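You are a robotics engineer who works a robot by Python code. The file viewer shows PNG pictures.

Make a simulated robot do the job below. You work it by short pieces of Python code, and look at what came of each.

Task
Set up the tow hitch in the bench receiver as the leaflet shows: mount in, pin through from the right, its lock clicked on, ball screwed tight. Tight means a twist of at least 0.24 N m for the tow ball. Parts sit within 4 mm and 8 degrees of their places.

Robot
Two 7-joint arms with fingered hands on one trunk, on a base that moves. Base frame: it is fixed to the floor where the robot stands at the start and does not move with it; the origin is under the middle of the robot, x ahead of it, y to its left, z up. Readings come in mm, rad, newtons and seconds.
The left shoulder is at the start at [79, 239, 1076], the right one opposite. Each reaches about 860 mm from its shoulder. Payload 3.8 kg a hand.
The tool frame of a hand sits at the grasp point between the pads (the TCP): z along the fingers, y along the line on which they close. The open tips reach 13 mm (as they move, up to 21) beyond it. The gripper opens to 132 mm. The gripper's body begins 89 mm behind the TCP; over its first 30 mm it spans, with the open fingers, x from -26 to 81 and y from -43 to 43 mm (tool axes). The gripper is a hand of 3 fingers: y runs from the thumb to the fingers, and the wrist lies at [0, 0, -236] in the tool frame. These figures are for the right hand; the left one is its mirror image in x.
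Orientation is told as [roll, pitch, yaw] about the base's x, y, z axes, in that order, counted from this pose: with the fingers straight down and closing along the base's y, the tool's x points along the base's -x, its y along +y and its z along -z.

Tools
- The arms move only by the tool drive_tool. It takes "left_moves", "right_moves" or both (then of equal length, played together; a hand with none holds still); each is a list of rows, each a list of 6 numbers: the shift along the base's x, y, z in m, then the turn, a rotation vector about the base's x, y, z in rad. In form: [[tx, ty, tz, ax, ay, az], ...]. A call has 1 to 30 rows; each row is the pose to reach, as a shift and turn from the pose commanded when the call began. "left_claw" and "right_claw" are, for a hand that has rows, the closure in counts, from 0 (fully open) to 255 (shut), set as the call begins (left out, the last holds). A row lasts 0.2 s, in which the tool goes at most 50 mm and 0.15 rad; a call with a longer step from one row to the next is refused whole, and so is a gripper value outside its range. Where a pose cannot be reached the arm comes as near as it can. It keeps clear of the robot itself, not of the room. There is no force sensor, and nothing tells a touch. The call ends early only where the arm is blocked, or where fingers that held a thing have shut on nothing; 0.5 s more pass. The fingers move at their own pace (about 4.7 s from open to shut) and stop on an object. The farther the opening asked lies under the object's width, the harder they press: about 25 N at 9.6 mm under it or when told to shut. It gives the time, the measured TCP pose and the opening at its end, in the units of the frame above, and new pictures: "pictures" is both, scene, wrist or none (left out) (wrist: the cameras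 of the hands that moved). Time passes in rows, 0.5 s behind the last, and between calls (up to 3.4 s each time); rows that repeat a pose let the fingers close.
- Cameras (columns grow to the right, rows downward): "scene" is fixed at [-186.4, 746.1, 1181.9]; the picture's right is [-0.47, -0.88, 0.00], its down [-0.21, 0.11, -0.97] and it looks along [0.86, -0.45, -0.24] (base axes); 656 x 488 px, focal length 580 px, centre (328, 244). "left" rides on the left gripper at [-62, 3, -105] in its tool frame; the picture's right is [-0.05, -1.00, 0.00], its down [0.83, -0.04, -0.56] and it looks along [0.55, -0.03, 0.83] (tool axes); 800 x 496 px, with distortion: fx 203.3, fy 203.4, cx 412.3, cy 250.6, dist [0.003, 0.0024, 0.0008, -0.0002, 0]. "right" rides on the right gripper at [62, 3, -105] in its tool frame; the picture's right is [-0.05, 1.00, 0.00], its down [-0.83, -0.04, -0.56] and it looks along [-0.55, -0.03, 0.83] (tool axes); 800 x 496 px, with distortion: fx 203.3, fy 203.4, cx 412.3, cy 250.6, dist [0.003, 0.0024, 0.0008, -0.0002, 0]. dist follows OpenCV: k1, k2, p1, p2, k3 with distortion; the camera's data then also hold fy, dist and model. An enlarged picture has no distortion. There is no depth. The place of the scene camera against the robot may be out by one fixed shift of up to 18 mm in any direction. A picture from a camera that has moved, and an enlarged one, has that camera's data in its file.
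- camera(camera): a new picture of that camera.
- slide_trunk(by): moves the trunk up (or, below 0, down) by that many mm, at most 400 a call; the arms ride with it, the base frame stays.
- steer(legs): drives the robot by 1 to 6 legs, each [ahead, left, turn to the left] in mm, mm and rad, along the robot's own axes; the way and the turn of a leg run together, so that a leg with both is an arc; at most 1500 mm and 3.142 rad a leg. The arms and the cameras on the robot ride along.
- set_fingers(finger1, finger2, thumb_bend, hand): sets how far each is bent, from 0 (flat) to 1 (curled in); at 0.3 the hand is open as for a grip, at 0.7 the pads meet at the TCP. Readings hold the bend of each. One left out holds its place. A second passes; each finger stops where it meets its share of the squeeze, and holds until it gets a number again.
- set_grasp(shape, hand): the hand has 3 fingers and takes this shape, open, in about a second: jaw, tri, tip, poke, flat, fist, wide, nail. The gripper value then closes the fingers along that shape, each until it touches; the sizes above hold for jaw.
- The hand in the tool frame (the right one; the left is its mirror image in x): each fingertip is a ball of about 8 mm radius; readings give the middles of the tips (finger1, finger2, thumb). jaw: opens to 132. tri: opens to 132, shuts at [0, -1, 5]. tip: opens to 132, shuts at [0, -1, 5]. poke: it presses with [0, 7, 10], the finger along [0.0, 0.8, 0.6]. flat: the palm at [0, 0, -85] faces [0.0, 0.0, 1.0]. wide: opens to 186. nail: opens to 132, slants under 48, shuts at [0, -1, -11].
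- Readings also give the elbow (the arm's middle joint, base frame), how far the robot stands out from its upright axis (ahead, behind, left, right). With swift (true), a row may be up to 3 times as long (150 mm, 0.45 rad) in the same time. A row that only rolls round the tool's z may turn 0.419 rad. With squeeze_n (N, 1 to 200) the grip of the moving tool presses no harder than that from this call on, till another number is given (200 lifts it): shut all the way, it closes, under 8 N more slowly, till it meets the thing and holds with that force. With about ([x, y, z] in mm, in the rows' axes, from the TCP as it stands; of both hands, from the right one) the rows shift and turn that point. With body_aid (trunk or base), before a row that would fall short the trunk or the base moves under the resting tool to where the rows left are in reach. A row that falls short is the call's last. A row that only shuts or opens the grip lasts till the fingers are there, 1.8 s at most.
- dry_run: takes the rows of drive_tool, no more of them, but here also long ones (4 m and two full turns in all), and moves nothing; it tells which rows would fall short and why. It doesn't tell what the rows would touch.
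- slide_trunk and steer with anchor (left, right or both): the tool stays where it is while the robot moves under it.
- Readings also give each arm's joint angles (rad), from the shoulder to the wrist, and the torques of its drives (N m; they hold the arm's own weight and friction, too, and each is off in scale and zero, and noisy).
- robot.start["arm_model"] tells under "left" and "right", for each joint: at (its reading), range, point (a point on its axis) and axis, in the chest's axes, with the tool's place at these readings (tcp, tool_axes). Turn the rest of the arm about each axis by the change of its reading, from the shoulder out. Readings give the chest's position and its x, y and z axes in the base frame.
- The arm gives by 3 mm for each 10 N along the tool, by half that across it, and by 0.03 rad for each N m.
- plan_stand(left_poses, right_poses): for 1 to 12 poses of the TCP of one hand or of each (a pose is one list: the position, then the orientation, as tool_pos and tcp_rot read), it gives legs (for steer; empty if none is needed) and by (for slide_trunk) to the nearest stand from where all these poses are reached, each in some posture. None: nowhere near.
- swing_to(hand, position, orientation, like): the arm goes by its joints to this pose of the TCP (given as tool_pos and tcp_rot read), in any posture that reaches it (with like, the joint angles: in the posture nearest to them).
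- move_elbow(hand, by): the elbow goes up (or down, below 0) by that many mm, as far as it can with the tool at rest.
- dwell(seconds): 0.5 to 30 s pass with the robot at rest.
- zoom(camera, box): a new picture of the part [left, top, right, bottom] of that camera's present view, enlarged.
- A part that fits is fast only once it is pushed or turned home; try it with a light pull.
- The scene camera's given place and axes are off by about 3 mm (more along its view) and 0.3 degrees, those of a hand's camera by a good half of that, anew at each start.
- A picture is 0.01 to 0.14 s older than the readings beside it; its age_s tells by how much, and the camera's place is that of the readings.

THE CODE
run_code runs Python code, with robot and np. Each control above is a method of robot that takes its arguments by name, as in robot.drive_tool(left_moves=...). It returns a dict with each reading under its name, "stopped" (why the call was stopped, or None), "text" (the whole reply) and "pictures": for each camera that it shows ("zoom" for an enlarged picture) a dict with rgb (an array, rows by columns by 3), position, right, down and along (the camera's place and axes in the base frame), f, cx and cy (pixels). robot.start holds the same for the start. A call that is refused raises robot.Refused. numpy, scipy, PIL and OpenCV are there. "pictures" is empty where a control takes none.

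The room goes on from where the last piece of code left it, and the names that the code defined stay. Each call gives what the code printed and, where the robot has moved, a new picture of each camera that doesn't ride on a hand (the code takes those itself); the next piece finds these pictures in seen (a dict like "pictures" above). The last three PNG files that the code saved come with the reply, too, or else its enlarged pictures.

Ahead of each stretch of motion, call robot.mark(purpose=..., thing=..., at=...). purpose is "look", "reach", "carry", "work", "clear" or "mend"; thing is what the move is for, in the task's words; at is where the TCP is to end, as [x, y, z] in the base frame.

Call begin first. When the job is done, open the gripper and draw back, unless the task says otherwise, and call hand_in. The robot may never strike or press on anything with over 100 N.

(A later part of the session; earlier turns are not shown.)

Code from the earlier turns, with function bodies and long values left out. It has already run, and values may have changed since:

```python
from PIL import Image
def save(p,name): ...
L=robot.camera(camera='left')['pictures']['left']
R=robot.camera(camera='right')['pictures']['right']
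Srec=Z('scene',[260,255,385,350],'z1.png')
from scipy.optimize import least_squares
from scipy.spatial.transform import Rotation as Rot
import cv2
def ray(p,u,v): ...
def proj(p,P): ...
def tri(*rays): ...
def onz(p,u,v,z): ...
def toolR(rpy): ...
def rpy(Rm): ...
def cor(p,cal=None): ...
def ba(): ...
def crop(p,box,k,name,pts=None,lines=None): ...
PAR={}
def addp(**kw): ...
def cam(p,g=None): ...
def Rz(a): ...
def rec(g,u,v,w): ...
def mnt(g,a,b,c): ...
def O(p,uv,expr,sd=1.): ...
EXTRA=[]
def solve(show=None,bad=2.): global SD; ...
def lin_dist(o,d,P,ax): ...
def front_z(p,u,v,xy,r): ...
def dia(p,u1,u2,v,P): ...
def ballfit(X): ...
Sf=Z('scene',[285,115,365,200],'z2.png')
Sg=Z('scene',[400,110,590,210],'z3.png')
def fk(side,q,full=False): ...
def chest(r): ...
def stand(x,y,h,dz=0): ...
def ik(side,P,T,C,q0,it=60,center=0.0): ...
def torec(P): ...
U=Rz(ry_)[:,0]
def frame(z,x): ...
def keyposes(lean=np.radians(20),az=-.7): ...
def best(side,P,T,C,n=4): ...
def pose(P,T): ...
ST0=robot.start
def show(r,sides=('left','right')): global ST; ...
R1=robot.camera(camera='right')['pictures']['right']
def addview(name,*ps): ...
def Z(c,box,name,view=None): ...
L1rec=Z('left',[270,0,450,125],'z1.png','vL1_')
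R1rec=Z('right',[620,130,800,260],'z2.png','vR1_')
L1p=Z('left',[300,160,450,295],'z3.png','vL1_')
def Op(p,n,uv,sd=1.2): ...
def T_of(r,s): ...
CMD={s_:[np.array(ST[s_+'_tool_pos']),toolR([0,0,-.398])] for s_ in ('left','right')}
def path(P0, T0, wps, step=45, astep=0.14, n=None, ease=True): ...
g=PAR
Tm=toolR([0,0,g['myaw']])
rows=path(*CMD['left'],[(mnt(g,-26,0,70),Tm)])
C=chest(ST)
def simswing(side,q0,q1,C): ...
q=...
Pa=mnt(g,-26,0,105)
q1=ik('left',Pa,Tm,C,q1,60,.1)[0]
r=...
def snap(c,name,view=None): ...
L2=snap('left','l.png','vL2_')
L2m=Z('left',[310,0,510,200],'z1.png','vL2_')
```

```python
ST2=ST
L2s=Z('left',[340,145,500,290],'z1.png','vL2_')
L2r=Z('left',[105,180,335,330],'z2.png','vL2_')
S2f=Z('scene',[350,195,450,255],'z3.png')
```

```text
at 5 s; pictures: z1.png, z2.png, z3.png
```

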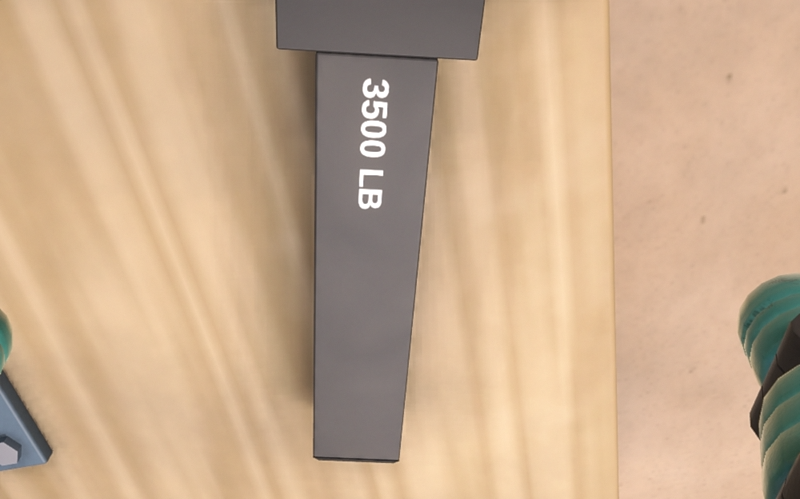

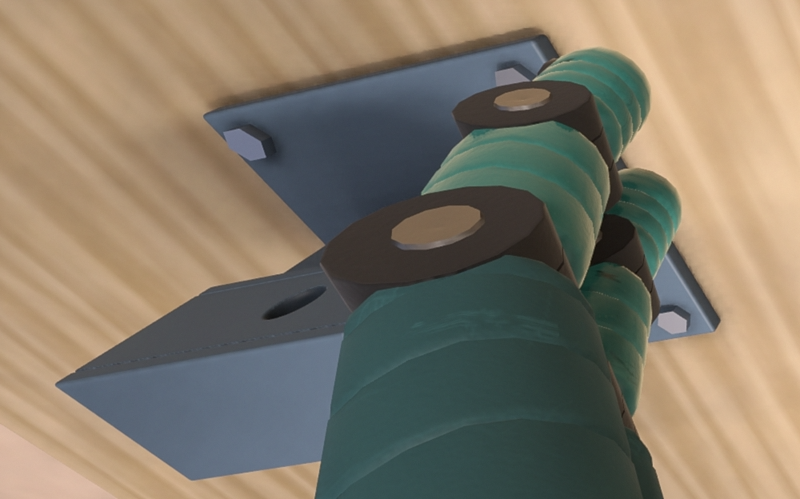

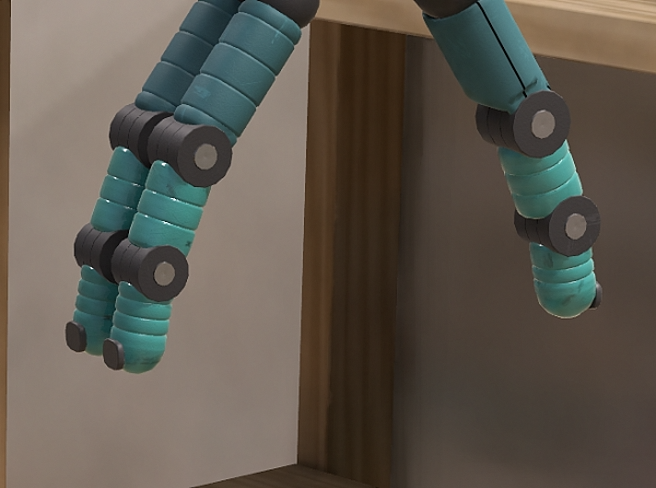

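```python
VIEWT={}
def regview(view,st,side,p): VIEWT[view]=(np.array(st[side+'_tool_pos']),T_of(st,side),p)
def camM(p): 
    M=np.stack([p['right'],p['down'],p['along']],1); U_,_,Vt=np.linalg.svd(M); return U_@Vt
def toolpose(g,view):
    P,T,p=VIEWT[view]; M=camM(p); c=np.array([g[f'{view}{i}'] for i in range(6)])
    D=M@Rot.from_rotvec(c[3:]).as_matrix()@M.T
    return p['position']+M@c[:3]+D@(P-p['position']),D@T
def tp(g,view,x,y,z):
    P,T=toolpose(g,view); return P+T@np.array([x,y,z])
regview('vL0_',ST0,'left',L);regview('vR0_',ST0,'right',R);regview('vL2_',ST2,'left',L2)
for v in VIEWT:
    P,T,p=VIEWT[v]; print(v,T.T@(p['position']-P),(T.T@camM(p)).ravel())
O(S2f,(566,289.5),"tp(g,'vL2_',0,-75,3.7)",2.5);O(S2f,(137.5,345),"tp(g,'vL2_',12,73.9,4.6)",2.5)
O(Sf,(325.5,401),"tp(g,'vL0_',12,73.9,4.6)",4);O(Sg,(132.5,293),"tp(g,'vL0_',0,-75,3.7)",2.5);O(Sg,(540.5,361.5),"tp(g,'vR0_',12,73.9,4.6)",2)
addp(tipr=(8.2,.5))
def SPH(p,pts,expr,rexpr,sd=.4):
    e=compile(expr,'e','eval'); e2=compile(rexpr,'e','eval')
    def fn(g,C):
        env=dict(g);env['g']=g; c=eval(e,globals(),env); rr=eval(e2,globals(),env); out=[]
        for uv in pts:
            o,d=ray(C(p),*uv); out.append((np.linalg.norm(np.cross(c-o,d))-rr)/sd)
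        return np.array(out)
    EXTRA.append(fn)
SPH(L2r,[(596,47.5),(651,95),(635,62)],"tp(g,'vL2_',-12,73.9,4.6)",'tipr',.6)
SPH(L2r,[(637,168.5),(682,208),(668,180)],"tp(g,'vL2_',12,73.9,4.6)",'tipr',.6)
SPH(L2s,[(738,320),(790,274),(753,288)],"tp(g,'vL2_',0,-75,3.7)",'tipr',.6)
for uv,e in [((328.3,112),'mPL,mPW/2,mS/2'),((517,126),'mPL,-mPW/2,mS/2'),((334.5,396.5),'0,mPW/2,mS/2'),((482.5,404),'0,-mPW/2,mS/2')]: O(L2m,uv,f'mnt(g,{e})',.8)
for uv,e in [((277,49),'0,mPW/2,mS/2'),((477.5,60),'0,-mPW/2,mS/2'),((316.5,51.5),'0,mS/2,mS/2'),((438,58),'0,-mS/2,mS/2'),((313,457),'-mL+mcl,mS/2,mS/2'),((399.7,460),'-mL+mcl,-mS/2,mS/2')]: O(L2s,uv,f'mnt(g,{e})',.8)
for uv,e in [((244,144.5),'k3u,k3v,kw'),((672,322.5),'k2u,k2v,kw'),((54,384.5),'rW/2,0,rH/2'),((190,480.5),'-rW/2,0,rH/2'),((294.5,303),'rW/2,-rdh,0')]: O(L2r,uv,f'rec(g,{e})',1.5)
solve(show=['left','right','scene','z','r','m','tip','vL2','pin','lock'])
print([fn(PAR,lambda p:cam(p)) for fn in EXTRA])
```

```text
vL0_ [ -62.703    2.432 -105.302] [-0.052  0.831  0.554 -0.999 -0.044 -0.028  0.001 -0.554  0.832]
vR0_ [  61.696    3.4   -104.162] [-0.052 -0.83  -0.555  0.999 -0.044 -0.027 -0.002 -0.556  0.831]
vL2_ [ -61.697    1.1   -105.637] [-0.053  0.83   0.555 -0.999 -0.044 -0.028  0.001 -0.555  0.832]
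cost 40.431605569462015 n 243
left0=-1.257±0.4, left1=0.9639±0.46, left2=1.842±0.45, left3=-0.00319±0.0018, left4=0.0002642±0.0016, left5=0.0005338±0.0015, right0=-1.713±0.86, right1=0.835±0.9, right2=1.188±0.81, right3=0.0001364±0.0018, right4=-0.002922±0.0018, right5=-0.0007929±0.0018, scene0=7.581±1.3, scene1=-2.361±0.76, scene2=2.049±1.7, scene3=0.0004841±0.00074, scene4=0.001071±0.0014, scene5=-0.001292±0.00091, zt=820.3±0.6, zb=831.2±0.65, rx=598.5±0.62, ry=375.2±0.56, ryaw=0.1873±0.0021, rz=895.2±0.52, rW=42.61±0.17, rH=42.48±0.15, rt=4.585±0.098, rL=91.74±0.22, rdh=54.7±0.18, rD=15.84±0.32, mx=715.8±0.64, my=110.3±0.55, myaw=-0.07302±0.0015, mS=31.54±0.13, mL=141.1±0.34, mPL=71.83±0.22, mPW=51.75±0.18, mPT=12.55±0.21, mh=42.14±0.43, mdh=36.3±0.41, mc=1.908±0.11, mcl=2.851±0.24, lockx=303.6±0.74, locky=422.1±0.69, lockz=870.6±0.64, pinx=356.3±0.7, piny=477±0.68, pinz=929.1±0.61, vL2_0=0.08949±0.44, vL2_1=0.09068±0.47, vL2_2=0.003833±0.4, vL2_3=-0.0004986±0.0017, vL2_4=-0.0004817±0.0014, vL2_5=-0.0005798±0.0014, tipr=8.058±0.3
[array([-1.322,  0.174, -0.082]), array([ 0.047, -0.048,  0.358]), array([-0.459,  0.691,  0.301])]
at 5 s; pictures: none, as the robot has not moved
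```

```python
rr=robot.camera(camera='left'); print(rr['text'], rr['pictures']['left']['position'], L2['position'],L2m['position'],L2s['position'])
CT={'left':np.array([-62.,2.8,-105]),'right':np.array([62.,2.8,-105])}
def avgM(Ms):
    U_,_,Vt=np.linalg.svd(sum(Ms)); return U_@Vt
CM={'left':avgM([VIEWT[v][1].T@camM(VIEWT[v][2]) for v in ('vL0_','vL2_')]),'right':VIEWT['vR0_'][1].T@camM(R)}
def regview(view,p):
    T=camM(p)@CM[p['cam']].T; VIEWT[view]=(p['position']-T@CT[p['cam']],T,p)
regview('vL0_',L);regview('vR0_',R);regview('vL2_',L2)
print(VIEWT['vL2_'][0],CMD['left'][0])
solve(show=['left','right','scene','z','r','m','tip','vL2','pin','lock'])
```

```text
taken [ 752.2  109.  1047. ] [ 752.2  109.  1047. ] [ 752.2  109.  1047. ] [ 752.2  109.  1047. ]
[690.217 110.789 941.968] [690.224 112.693 942.046]
cost 38.44480754218709 n 243
left0=0.3697±0.4, left1=1.586±0.46, left2=1.805±0.45, left3=-0.001976±0.0018, left4=-0.0007047±0.0016, left5=0.0009039±0.0015, right0=-2.097±0.86, right1=1.095±0.9, right2=1.454±0.81, right3=0.0003501±0.0018, right4=-0.003306±0.0018, right5=-0.0001366±0.0018, scene0=7.304±1.3, scene1=-2.637±0.76, scene2=4.299±1.7, scene3=0.0006241±0.00074, scene4=0.002586±0.0014, scene5=-0.001363±0.00091, zt=820.8±0.59, zb=831.8±0.65, rx=598.5±0.62, ry=373.8±0.56, ryaw=0.1863±0.0021, rz=895.6±0.52, rW=42.54±0.17, rH=42.41±0.15, rt=4.582±0.098, rL=91.61±0.22, rdh=54.62±0.18, rD=15.81±0.32, mx=715.5±0.64, my=109.1±0.55, myaw=-0.07428±0.0015, mS=31.48±0.13, mL=140.8±0.34, mPL=71.72±0.22, mPW=51.67±0.18, mPT=12.54±0.21, mh=42.07±0.43, mdh=36.24±0.41, mc=1.905±0.11, mcl=2.856±0.24, lockx=304.1±0.74, locky=421.1±0.69, lockz=871.2±0.64, pinx=356.6±0.7, piny=475.8±0.68, pinz=929.5±0.61, vL2_0=-0.1687±0.44, vL2_1=0.04291±0.47, vL2_2=0.1512±0.4, vL2_3=-0.000984±0.0017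, vL2_4=-0.0006953±0.0014, vL2_5=-0.0003566±0.0014, tipr=8.212±0.3
at 5 s; pictures: none, as the robot has not moved
```

```python
def go(left=None,right=None,lc=None,rc=None,n=None,step=45,astep=.14,dry=False,ease=True,quiet=False,**kw):
    W={'left':left,'right':right}; W={k:v for k,v in W.items() if v is not None}
    N=n
    for _ in range(3):
        rows={k:path(*CMD[k],v,step,astep,N,ease) for k,v in W.items()}; N=max(len(v) for v in rows.values())
    a={k+'_moves':v for k,v in rows.items()}
    if dry: print(N,robot.dry_run(**a)['text']); return
    if lc is not None: a['left_claw']=lc
    if rc is not None: a['right_claw']=rc
    r=robot.drive_tool(**a,**kw)
    for k,v in W.items(): CMD[k]=[np.array(v[-1][0],float),v[-1][1].copy()]
    if r['stopped'] or 'short' in r['text']: print('!!!',r['text'])
    if quiet: globals()['ST']=r
    else: show(r,tuple(W))
    return r
def fl(P): return [round(float(x),1) for x in P]
g=PAR
Pg=mnt(g,-24,0.7,0); Pg[2]=846.5
r=go(left=[(Pg,Tm)],lc=150,n=7)
tau0=r['left_joint torques']
r=go(left=[(Pg,Tm)],lc=255,n=1)
L3=snap('left','l.png'); S3=Z('scene',[350,225,460,325],'z1.png')
```

```text
t 6.5 stopped None base [0.7, 61.5, -0.401] chest [36.9, 43.7, 1082.5]
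left [691.6, 111.6, 848.6] [0.0, -0.001, -0.073] rec [  42.9 -274.9  -47. ] w 54.2 [[-11.5, 34.0, 4.2], [11.9, 33.3, 5.0], [0.0, -37.4, 3.8]]
   q [2.011, 1.162, -1.674, 1.244, -1.293, 1.351, -0.778] tau [14.51, 3.91, 5.21, -0.65, -0.04, -0.09, -0.04] elbow [480.6, 314.8, 1141.8]
t 8.4 stopped None base [0.7, 61.5, -0.401] chest [37.0, 43.7, 1082.5]
left [691.6, 111.7, 847.7] [0.001, -0.003, -0.073] rec [  43.  -274.8  -47.9] w 28.5 [[-11.6, 20.3, 5.0], [12.1, 21.3, 4.8], [-0.1, -22.3, 3.6]]
   q [2.011, 1.162, -1.674, 1.244, -1.295, 1.351, -0.778] tau [15.67, 3.56, 5.76, -0.96, 0.2, -0.18, -0.05] elbow [481.4, 314.3, 1141.2]
at 8 s; pictures: scene, l.png, z1.png
```

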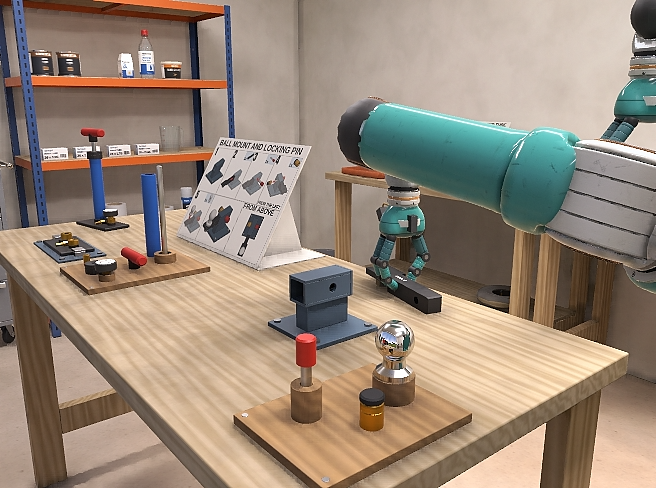

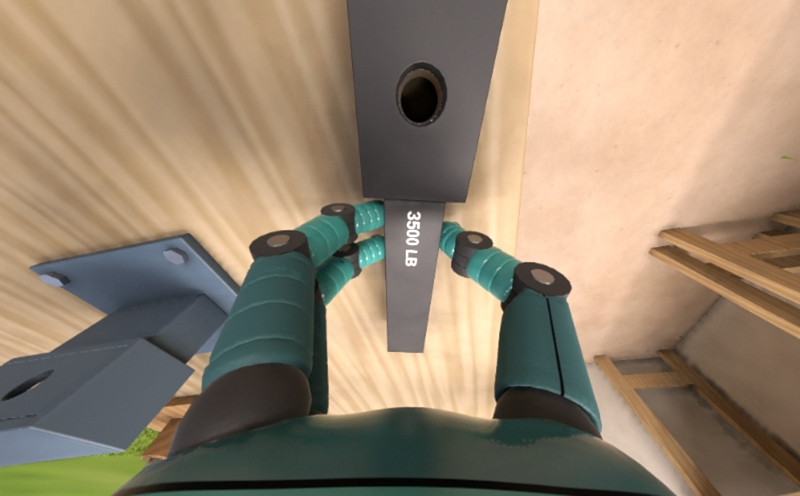

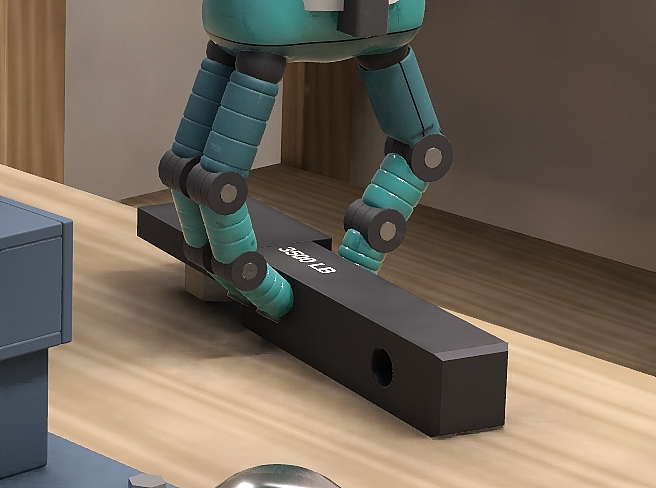

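```python
ST3=ST
L3a=Z('left',[280,185,560,360],None); L3r=Z('left',[0,220,260,470],'z3.png')
robot.mark(purpose='carry',thing='mount',at=fl(rec(g,0,25,11)))
r=go(left=[(Pg+[0,0,70],Tm)],n=5)
L4=snap('left','l.png'); L4a=Z('left',[280,185,560,360],None); S4=Z('scene',[350,200,460,325],'z1.png')
Image.fromarray(np.hstack([L3a['rgb'][:,200:600],L4a['rgb'][:,200:600]])).save('z2.png')
```

```text
t 10.6 stopped None base [0.7, 61.5, -0.401] chest [36.9, 45.0, 1082.4]
left [689.6, 111.3, 916.3] [0.001, -0.001, -0.073] rec [  40.9 -274.9   20.7] w 25.9 [[-12.0, 22.2, 5.3], [11.9, 17.4, 5.4], [-0.5, -21.8, 3.1]]
   q [2.136, 1.19, -1.669, 1.234, -1.255, 1.478, -0.785] tau [21.23, 4.61, 8.77, -1.82, 0.06, 0.01, 0.0] elbow [472.8, 317.5, 1171.5]
at 11 s; pictures: scene, l.png, z1.png, z2.png
```

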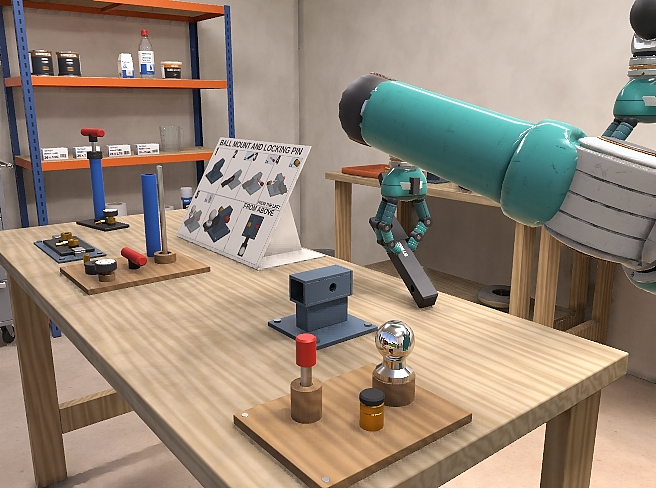

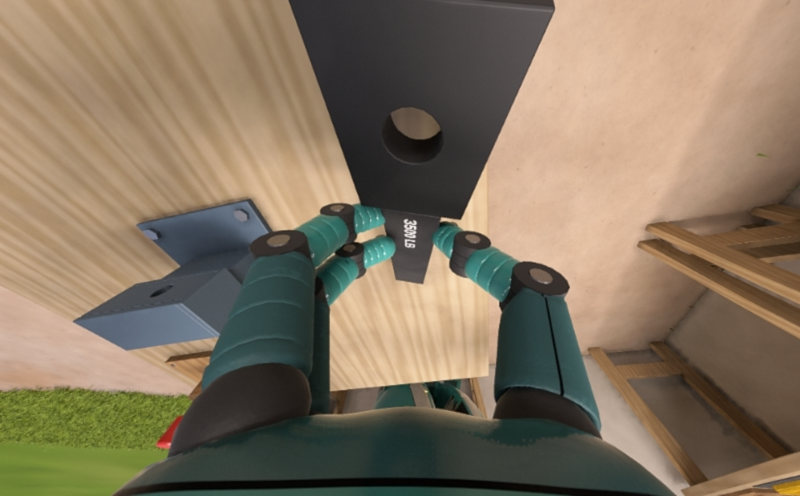

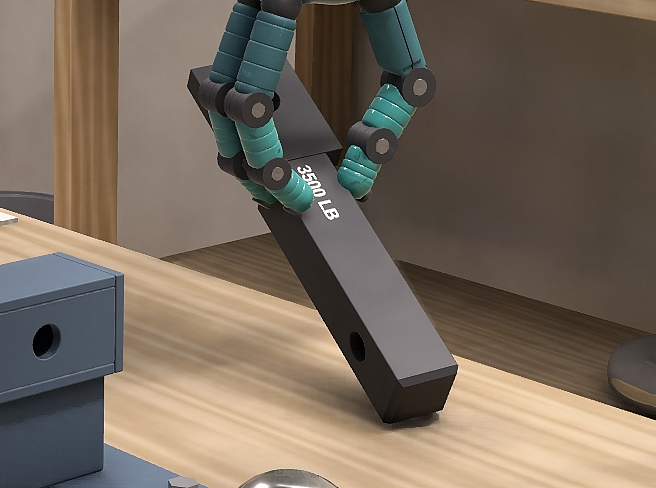

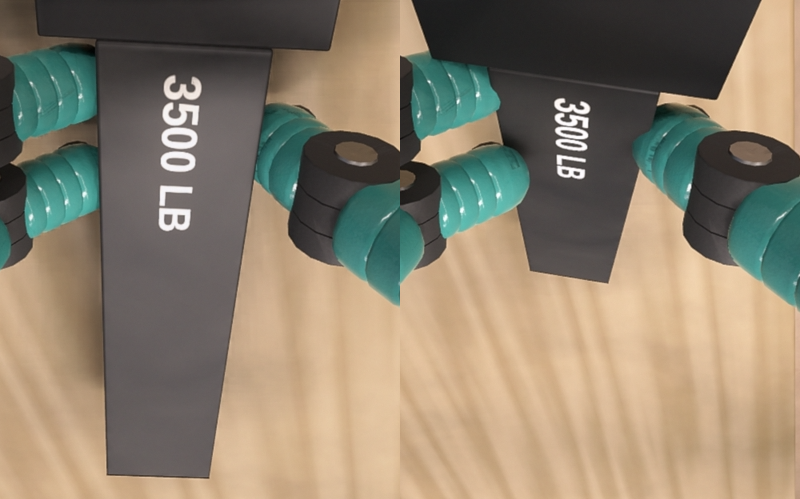

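```python
def mp(e): return np.array(eval(e,{},dict(PAR)),float)
def fitpose(obs,P0,T0):
    def f(X):
        T=Rot.from_rotvec(X[3:]).as_matrix()@T0
        return np.concatenate([(proj(cam(p),X[:3]+T@(mp(e) if isinstance(e,str) else e))[0]-uv)/sd for p,uv,e,sd in obs])
    s=least_squares(f,np.concatenate([P0,np.zeros(3)]),x_scale='jac'); print('res',s.fun.round(1))
    return s.x[:3],Rot.from_rotvec(s.x[3:]).as_matrix()@T0
ob=[(L4a,(329.5,270),'-mL+mcl,mS/2,mS/2',2),(L4a,(408,283),'-mL+mcl,-mS/2,mS/2',2),(L4a,(518,99),'0,-mPW/2,mS/2',3),(L4,(555,4),'mPL,-mPW/2,mS/2',3),(L4,(359,205),'0,mPW/2,mS/2',2),
(S4,(399,378),'-mL+mcl,mS/2,mS/2',2),(S4,(456,363),'-mL+mcl,-mS/2,mS/2',2),(S4,(383,421),'-mL+mcl,mS/2,-mS/2',2),(S4,(342,148),'0,-mPW/2,mS/2',2),(S4,(192,69),'mPL,mPW/2,mS/2',2)]
Pm,Tmm=fitpose(ob,Pg+[20,0,60],Rz(-.07)@Rot.from_euler('y',-.5).as_matrix())
print(Pm,Rot.from_matrix(Tmm).as_euler('xyz'))
for e in ('-mL+mcl,mS/2,-mS/2','-mL+mcl,-mS/2,-mS/2'): print(Pm+Tmm@mp(e))
for t in ST['left_fingertips']: print('tip in mount',Tmm.T@(np.array(ST['left_tool_pos'])+T_of(ST,'left')@t-Pm))
```

```text
res [ 0.5  0.9  0.5  0.5 -0.3  0.5  0.8 -0.4  0.8  0.5 -1.   1.1  0.6  0.7 -0.7  0.4 -0.1  0.2 -1.6  0.1]
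[716.078 109.35  910.858] [-0.14  -0.571 -0.043]
[610.293 127.272 821.303]
[606.585  96.226 825.004]
tip in mount [-11.569  21.359  10.734]
tip in mount [-31.857  15.524  22.923]
tip in mount [-21.202 -23.068  13.291]
at 11 s; pictures: none, as the robot has not moved
```

```python
def laydown(frac,xw=745,dy=15,N=12):
    P0,T0=CMD['left']; rv=Rot.from_matrix(Rz(-.06)@Tmm.T).as_rotvec()
    pts=np.array([Pm+Tmm@mp(e) for e in ('-mL+mcl,mS/2,-mS/2','-mL+mcl,-mS/2,-mS/2')]); z0=pts[:,2].min()
    W0=P0+T0@[0,0,-236]; rows=[]
    for k in range(1,N+1):
        s=k/N; s=s-0.6*np.sin(2*np.pi*s)/(2*np.pi)
        D=Rot.from_rotvec(rv*s).as_matrix()
        sh=min(s,frac); Dh=Rot.from_rotvec(rv*sh).as_matrix()
        P=pts[0]+D@(P0-pts[0]); P[2]+=z0-min((pts[0]+D@(p-pts[0]))[2] for p in pts)
        W=P+Dh@(W0-P0); ex=max(0,W[0]-xw); P=P+[-ex,dy*ex/100,0]
        rows.append([*map(float,(P-P0)/1000),*map(float,rv*sh)])
    return rows,P,Dh@T0
for fr,xw in ((1,745),(1,720),(.9,735)):
    rows,P,T=laydown(fr,xw); print(fr,P,rpy(T),robot.dry_run(left_moves=rows)['text'])
    print(ik('left',P,T,chest(ST),ST['left_joint angles'],60,.0))
```

```text
1 [619.305 119.514 855.058] [ 0.147  0.57  -0.007] every row is in reach
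left fingertips at the last pose, as now bent (base frame): [[629.0, 142.0, 847.0], [608.0, 138.0, 860.0], [616.0, 99.0, 850.0]]
(array([ 1.97 ,  0.894, -1.737,  0.762, -0.981,  1.898, -0.971]), np.float64(2.8028813891020186e-07), array([0.997, 1.295, 0.829, 0.727, 1.881, 0.109, 2.031]), array([ 493.638,  236.369, 1106.7  ]))
1 [594.305 123.264 855.058] [ 0.147  0.57  -0.007] every row is in reach
left fingertips at the last pose, as now bent (base frame): [[604.0, 146.0, 847.0], [583.0, 142.0, 860.0], [591.0, 103.0, 850.0]]
(array([ 1.98 ,  1.002, -1.724,  1.   , -0.966,  1.832, -0.853]), np.float64(2.4281614306222122e-05), array([0.987, 1.403, 0.842, 0.965, 1.896, 0.176, 2.149]), array([ 491.821,  269.046, 1118.911]))
0.9 [620.65  119.312 855.058] [ 0.128  0.513 -0.019] every row is in reach
left fingertips at the last pose, as now bent (base frame): [[631.0, 142.0, 847.0], [609.0, 138.0, 859.0], [618.0, 99.0, 850.0]]
(array([ 1.984,  0.951, -1.725,  0.874, -1.001,  1.828, -0.924]), np.float64(2.8023026865474485e-05), array([0.983, 1.353, 0.841, 0.84 , 1.861, 0.179, 2.078]), array([ 492.954,  253.035, 1115.917]))
at 11 s; pictures: scene
```

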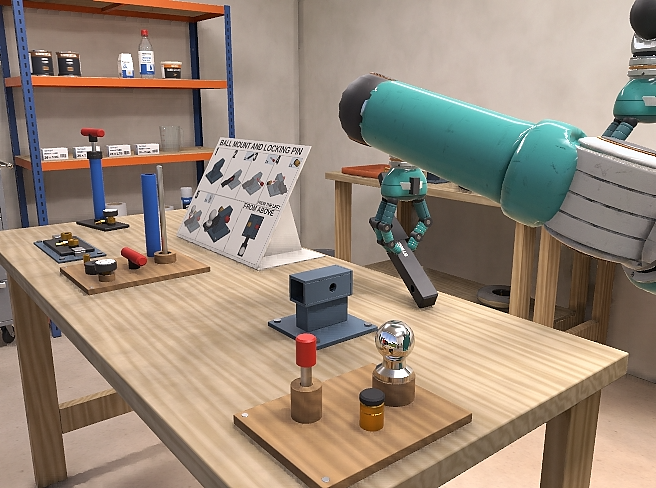

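```python
rows,P,T=laydown(1,740,N=10)
robot.mark(purpose='mend',thing='mount',at=fl(P))
r=robot.drive_tool(left_moves=rows); CMD['left']=[P,T]; show(r,('left',))
L5=snap('left','l.png'); S5=Z('scene',[340,220,500,345],'z1.png')
```

```text
t 12.3 stopped stopped in row 7 (left hand): the held thing left the tool; the commanded pose is now the measured one base [0.7, 61.5, -0.401] chest [36.5, 44.8, 1082.5]
left [643.4, 116.1, 871.2] [0.103, 0.441, -0.031] rec [  -3.6 -261.6  -24.4] w 10.3 [[-12.6, 4.7, 1.1], [12.4, 5.6, 0.6], [0.2, -3.4, -2.1]]
   q [1.997, 0.941, -1.667, 0.81, -1.07, 1.836, -0.955] tau [16.75, 4.86, 3.89, -1.41, 0.23, 0.49, -0.1] elbow [491.0, 250.7, 1119.4]
at 12 s; pictures: scene, l.png, z1.png
```

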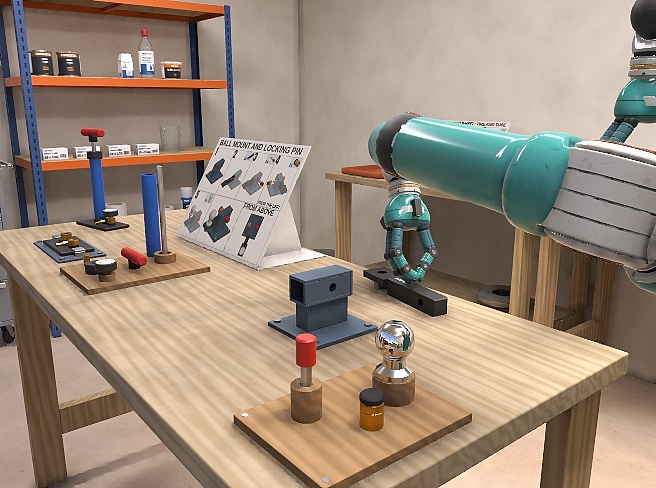

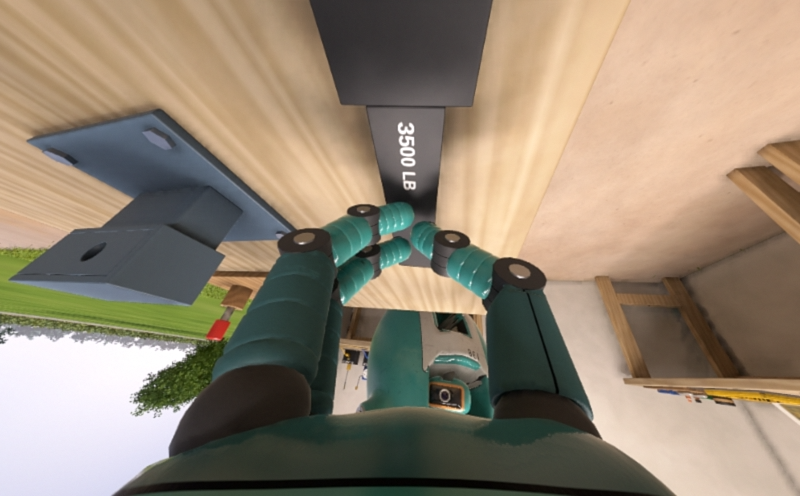

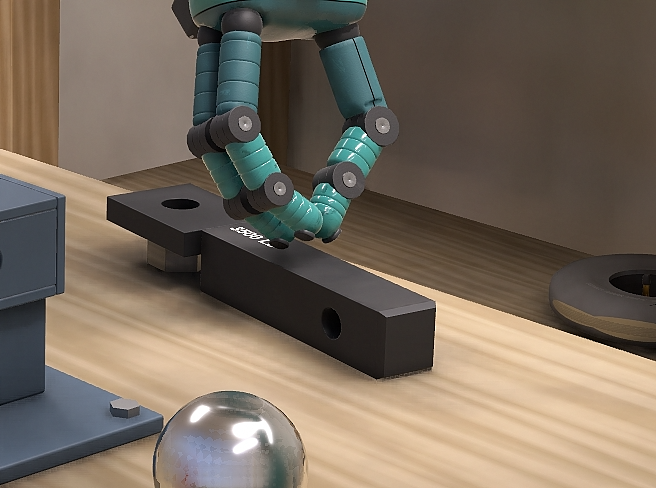

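```python
CMD['left']=[np.array(ST['left_tool_pos']),T_of(ST,'left')]
L5a=Z('left',[300,60,520,280],'z2.png')
ob=[(S5,(106.5,197.5),'mPL,mPW/2,mS/2',1),(S5,(183,233),'0,mPW/2,mS/2',1),(S5,(180,204),'mh,0,mS/2',1),(S5,(379,311),'-mL+mcl,mS/2,mS/2',1),(S5,(436,301),'-mL+mcl,-mS/2,mS/2',1),(S5,(332,323),'-mL+mdh,mS/2,0',1),(S5,(376,378),'-mL+mcl,mS/2,-mS/2',1),
(L5,(340.5,105),'0,mPW/2,mS/2',1),(L5,(473,106.5),'0,-mPW/2,mS/2',1),(L5,(366.5,105.5),'0,mS/2,mS/2',1),(L5,(445,106.5),'0,-mS/2,mS/2',1)]
Pm,Tmm=fitpose(ob,np.array([700,110,836.]),Rz(-.07))
print(Pm,Rot.from_matrix(Tmm).as_euler('xyz'))
def flatfit(ob,x0):
    def f(X): return np.concatenate([(proj(cam(p),np.array([X[0],X[1],PAR['zt']+PAR['mS']/2])+Rz(X[2])@mp(e))[0]-uv)/sd for p,uv,e,sd in ob])
    s=least_squares(f,x0,x_scale='jac'); print(s.fun.round(1)); return s.x
mf=flatfit(ob,[700,110,0]); print(mf)
print(proj(cam(L5a),[np.array([mf[0],mf[1],836.5])+Rz(mf[2])@mp(e) for e in ('-mL+mcl,mS/2,mS/2','-mL+mcl,-mS/2,mS/2','0,mS/2,mS/2','0,-mS/2,mS/2')]))
```

```text
res [-0.8 -0.4  0.9  0.1 -0.5  0.6  0.4  0.2 -0.9 -0.8 -0.9 -0.1  0.2  0.6  0.9  0.5 -0.1  0.  -0.7  0.2  0.9 -0.1]
[701.885 119.066 836.308] [0.002 0.003 0.014]
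[-0.9 -1.2  0.8 -0.3 -0.6 -0.1  0.5  0.5 -0.8 -0.7 -0.9 -0.1  0.3  0.8  0.7  0.5  0.   0.1 -0.8  0.3  0.9 -0.1]
[702.016 119.021   0.015]
[[376.029 465.498]
 [449.555 471.721]
 [299.272 103.046]
 [481.476 104.436]]
at 12 s; pictures: z2.png
```

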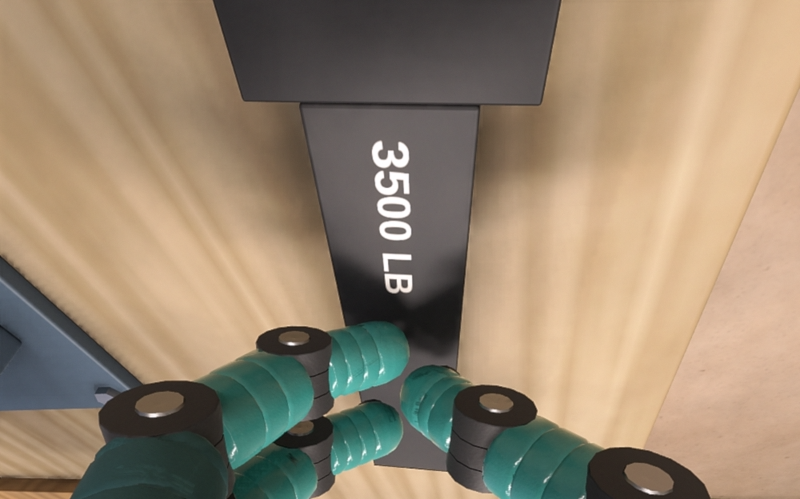

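```python
M0=np.array([702.,119.,836.5]); Tm=toolR([0,0,.014])
Pg=M0+Rz(.014)@[-41.5,.7,0]; Pg[2]=837.5
robot.mark(purpose='mend',thing='mount',at=fl(Pg))
r=go(left=[(Pg+[0,0,36],Tm)],lc=150,n=7)
assert r['left_gripper_width']>45
r=go(left=[(Pg,Tm)],n=4)
r=go(left=[(Pg,Tm)],lc=255,n=1)
ST6=r
L6=snap('left','l.png'); S6=Z('scene',[355,245,465,330],'z1.png'); L6a=Z('left',[280,150,560,350],None)
```

```text
t 14.9 stopped None base [0.7, 61.5, -0.401] chest [36.2, 45.1, 1083.3]
left [659.8, 119.4, 875.2] [-0.002, 0.0, 0.015] rec [  13.1 -261.4  -20.4] w 53.3 [[-12.8, 35.4, 4.9], [11.9, 34.8, 5.0], [0.7, -36.8, 3.8]]
   q [2.054, 1.265, -1.649, 1.433, -1.309, 1.386, -0.592] tau [13.64, 2.36, 5.68, -1.53, 0.12, -0.01, -0.08] elbow [470.4, 345.1, 1156.9]
t 16.0 stopped None base [0.7, 61.5, -0.401] chest [36.2, 45.1, 1083.3]
left [659.9, 122.2, 837.0] [0.0, 0.0, 0.014] rec [  13.8 -258.7  -58.6] w 53.3 [[-12.8, 35.4, 4.9], [11.9, 34.8, 5.0], [0.7, -36.8, 3.8]]
   q [1.988, 1.251, -1.658, 1.436, -1.339, 1.318, -0.586] tau [13.43, 4.03, 5.63, -1.25, 0.01, -0.04, -0.11] elbow [469.7, 343.7, 1141.4]
t 17.7 stopped None base [0.7, 61.5, -0.401] chest [36.3, 44.9, 1083.2]
left [659.8, 120.8, 836.2] [0.0, 0.0, 0.014] rec [  13.4 -260.   -59.4] w 26.1 [[-11.9, 21.4, 5.0], [11.7, 21.4, 4.6], [0.1, -22.0, 4.5]]
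   q [1.988, 1.25, -1.658, 1.436, -1.339, 1.316, -0.585] tau [14.01, 4.41, 4.99, -1.27, -0.25, 0.56, -0.05] elbow [474.6, 346.0, 1143.4]
at 18 s; pictures: scene, l.png, z1.png
```

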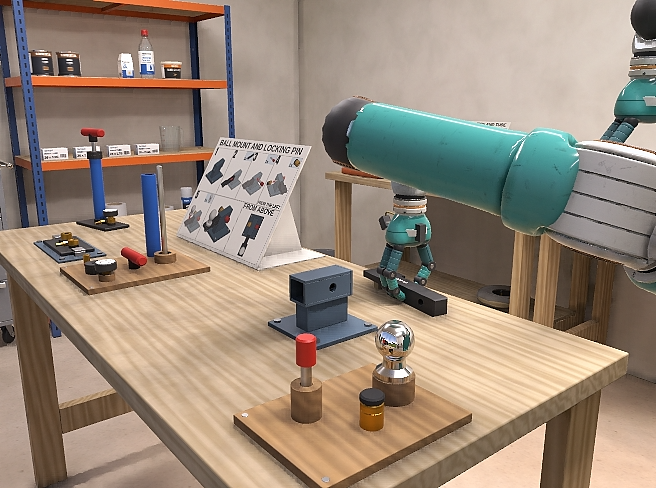

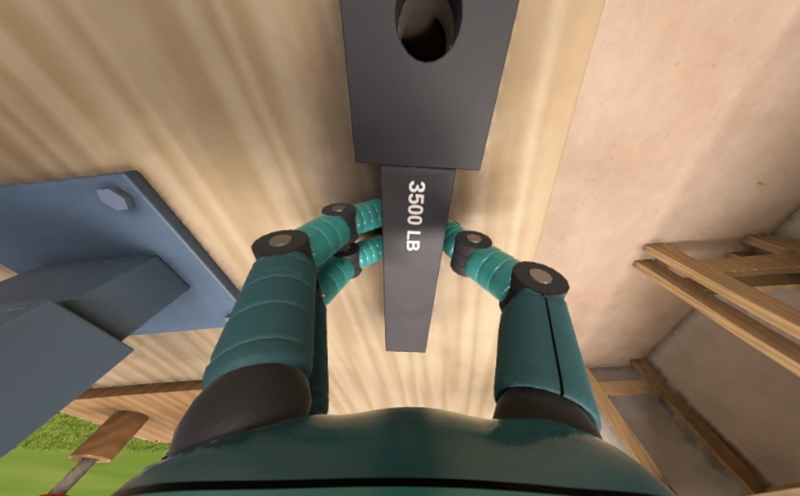

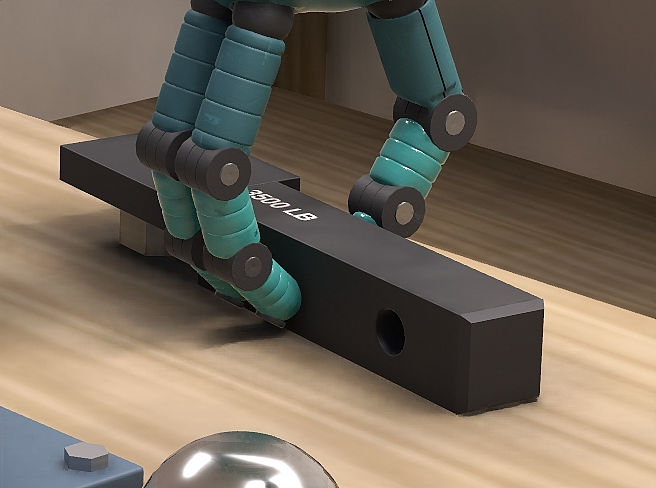

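```python
robot.mark(purpose='carry',thing='mount',at=fl(rec(g,0,25,0)))
r=go(left=[(Pg+[0,0,14],Tm)],n=2)
S7=Z('scene',[355,245,465,330],'z1.png'); L7a=Z('left',[280,150,560,350],None)
def pair(a,b,name,x0=200,x1=600): Image.fromarray(np.hstack([a['rgb'][:,x0:x1],b['rgb'][:,x0:x1]])).save(name)
pair(L6a,L7a,'z2.png')
Ti=toolR([0,0,PAR['ryaw']+np.pi/2])
wps=[(Pg+[0,0,70],Tm),(rec(g,-10,-150,75),toolR([0,0,.45])),(rec(g,0,30,70),toolR([0,0,1.25])),(rec(g,0,115,55),toolR([0,0,1.7])),(rec(g,0,125,5),Ti)]
go(left=wps,dry=True)
```

```text
t 18.7 stopped None base [0.7, 61.5, -0.401] chest [37.4, 45.1, 1081.6]
left [661.9, 122.2, 850.9] [-0.002, 0.002, 0.015] rec [  15.7 -259.   -44.7] w 25.6 [[-12.0, 20.3, 5.8], [11.7, 21.4, 4.6], [-0.1, -20.7, 4.1]]
   q [2.009, 1.262, -1.646, 1.438, -1.33, 1.349, -0.588] tau [19.65, 4.98, 9.41, -1.79, 0.23, 0.1, -0.1] elbow [471.9, 346.5, 1147.1]
20 every row is in reach
left fingertips at the last pose, as now bent (base frame): [[552.0, 505.0, 895.0], [557.0, 482.0, 896.0], [596.0, 501.0, 897.0]]
at 19 s; pictures: scene, z1.png, z2.png
```

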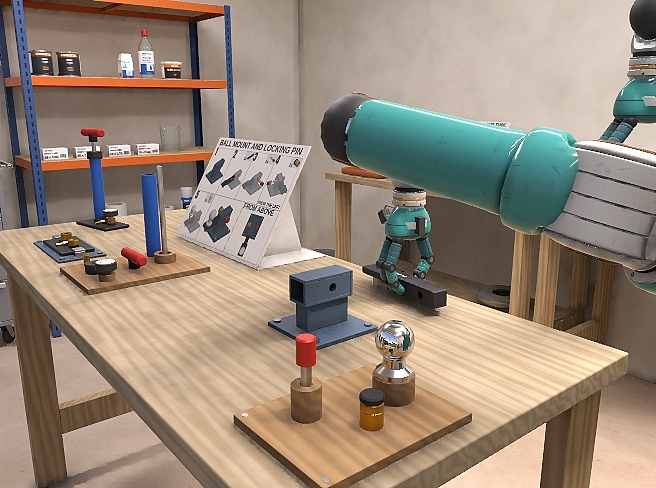

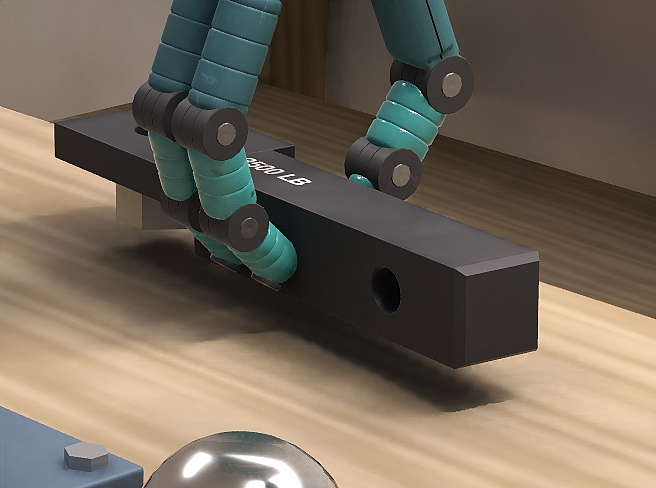

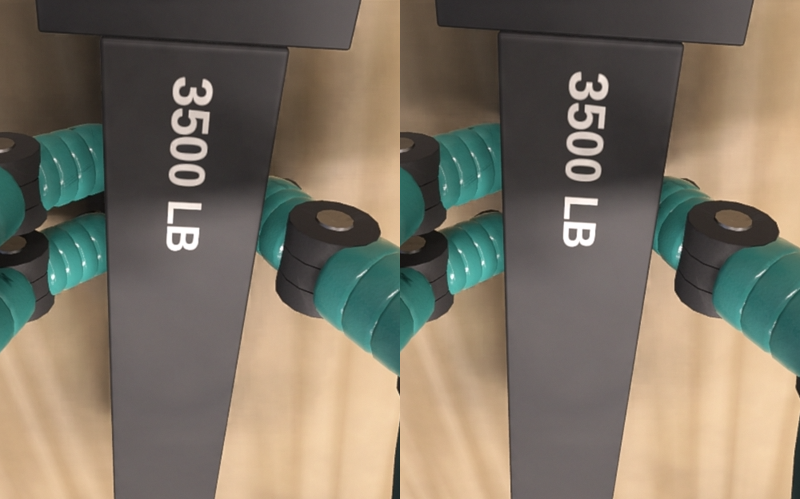

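```python
r=robot.dwell(seconds=1.0); show(r,('left',))
S8=Z('scene',[355,245,465,330],'z1.png'); L8a=Z('left',[280,150,560,350],None)
def shift(a,b,u,v,h=18):
    A=cv2.cvtColor(a['rgb'],cv2.COLOR_RGB2GRAY);B=cv2.cvtColor(b['rgb'],cv2.COLOR_RGB2GRAY)
    p,_,_=cv2.calcOpticalFlowPyrLK(A,B,np.float32([[[u,v]]]),None,winSize=(2*h+1,2*h+1),maxLevel=2); return p[0,0]-[u,v]
print(shift(S7,S8,55,122),shift(S7,S8,537,250),shift(L7a,L8a,300,30),shift(L7a,L8a,482,42),shift(L7a,L8a,380,235))
pair(L7a,L8a,'z2.png')
```

```text
t 19.7 stopped None base [0.7, 61.5, -0.401] chest [37.1, 45.1, 1081.6]
left [661.5, 122.0, 851.0] [-0.001, 0.003, 0.013] rec [  15.3 -259.1  -44.6] w 25.3 [[-12.0, 20.3, 5.8], [11.7, 21.4, 4.6], [-0.1, -20.7, 4.1]]
   q [2.009, 1.26, -1.646, 1.438, -1.33, 1.349, -0.588] tau [20.63, 5.12, 9.45, -2.0, 0.03, 0.01, -0.04] elbow [471.9, 346.5, 1147.1]
[ 0.545 -1.753] [ 0.664 -1.164] [-0.139  0.773] [0.49  0.692] [0.143 0.382]
at 20 s; pictures: scene, z1.png, z2.png
```

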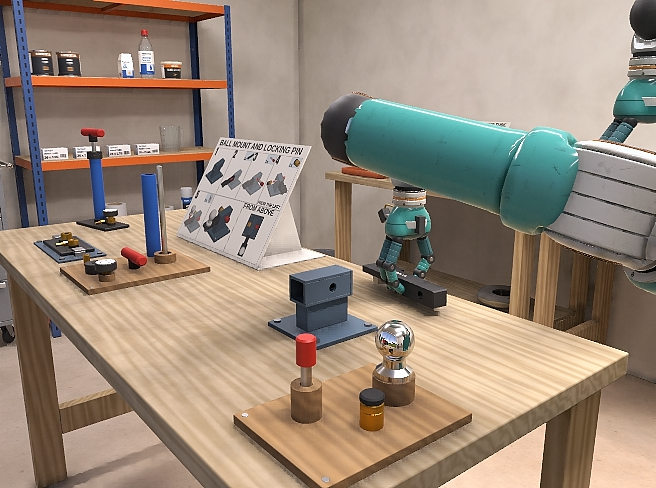

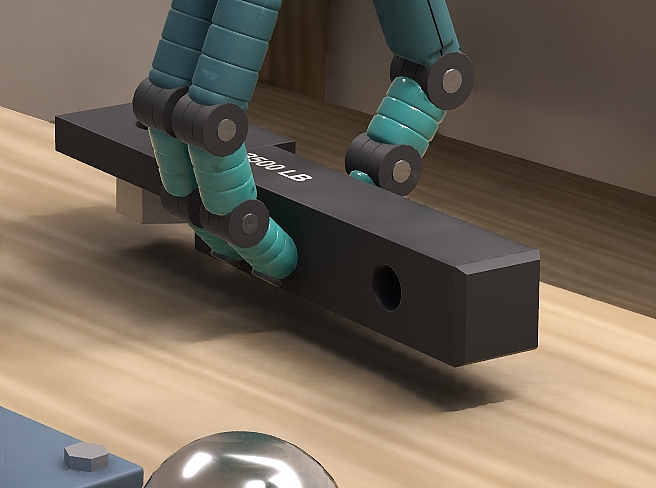

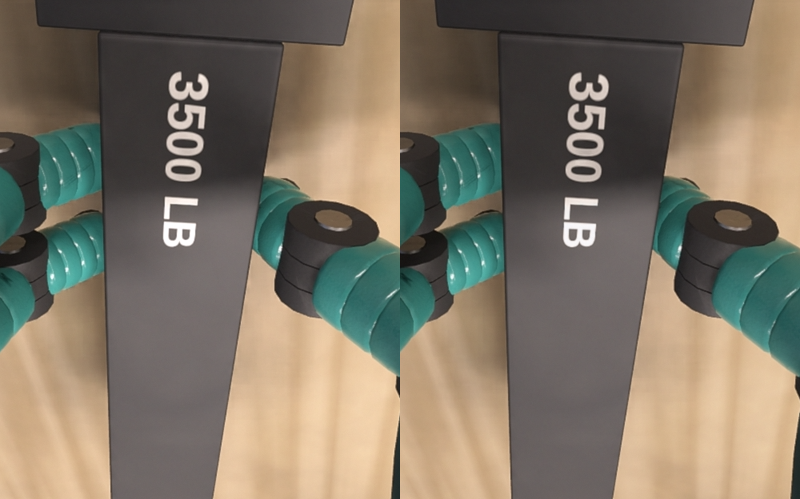

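```python
Ti=Rot.from_rotvec(U*.02).as_matrix()@toolR([0,0,PAR['ryaw']+np.pi/2])
wps=[(rec(g,10,-235,15),toolR([0,0,.1])),(rec(g,0,-140,72),toolR([0,0,.5])),(rec(g,0,30,76),toolR([0,0,1.25])),(rec(g,0,112,55),toolR([0,0,1.68])),(rec(g,0,116,1),Ti)]
r=go(left=wps,n=28)
L9=snap('left','l.png'); S9=Z('scene',[170,230,370,350],'z1.png'); L9a=Z('left',[330,270,490,400],'z2.png')
```

```text
t 26.4 stopped None base [0.7, 61.5, -0.401] chest [35.9, 45.9, 1081.4]
left [578.2, 489.7, 896.1] [0.001, -0.02, 1.752] rec [  1.5 117.6   0.5] w 24.0 [[-12.0, 20.3, 5.8], [11.7, 21.4, 4.6], [1.0, -22.3, 4.7]]
   q [2.084, 2.107, -1.819, 1.592, -1.339, 1.436, 0.456] tau [7.54, -0.43, 10.24, -2.27, -0.1, 0.23, -0.05] elbow [287.1, 536.9, 1170.2]
at 26 s; pictures: scene, l.png, z1.png, z2.png
```

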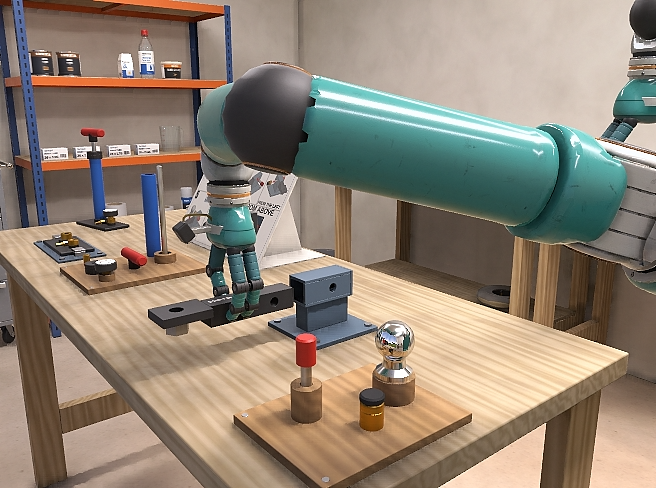

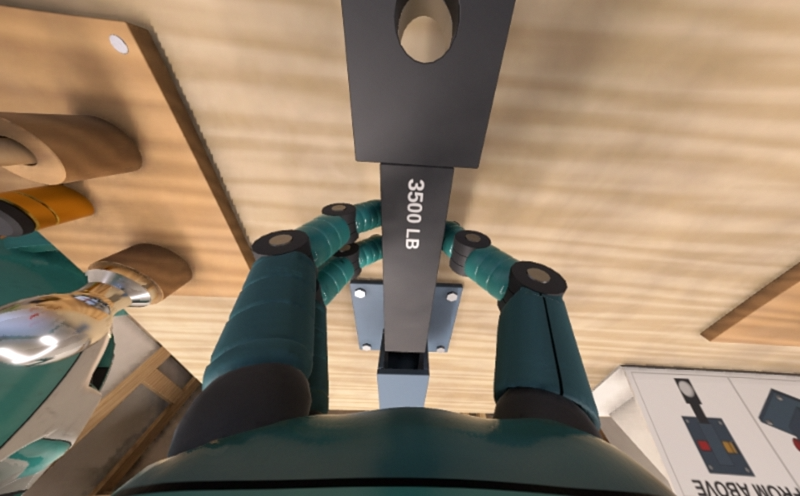

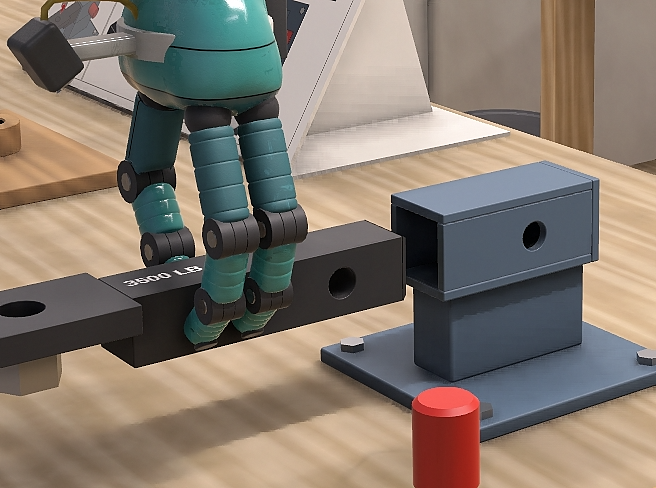

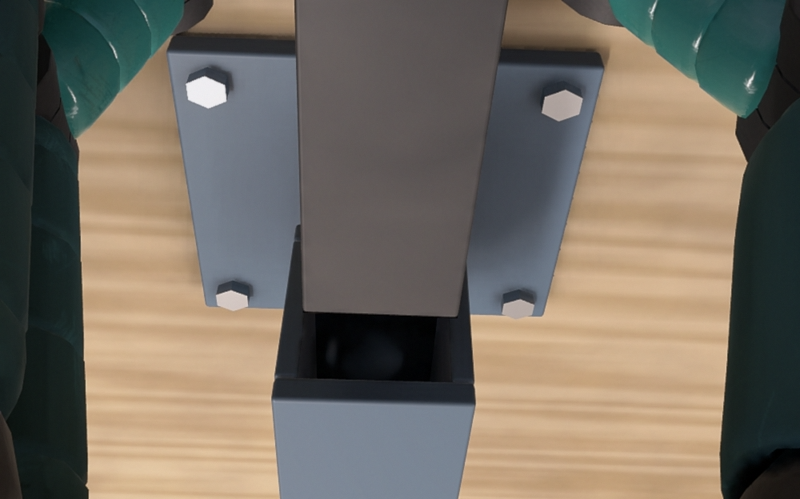

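```python
S9a=Z('scene',[250,260,350,325],None); S9b=Z('scene',[140,285,240,345],None); L9b=Z('left',[335,120,505,220],'z3.png')
addview('vL9_',L9,L9a,L9b)
crop(S9a,(150,100,420,370),3,'z1.png'); crop(S9b,(60,110,600,380),2,'z2.png')
```

```text
at 26 s; pictures: z3.png, z1.png, z2.png
```

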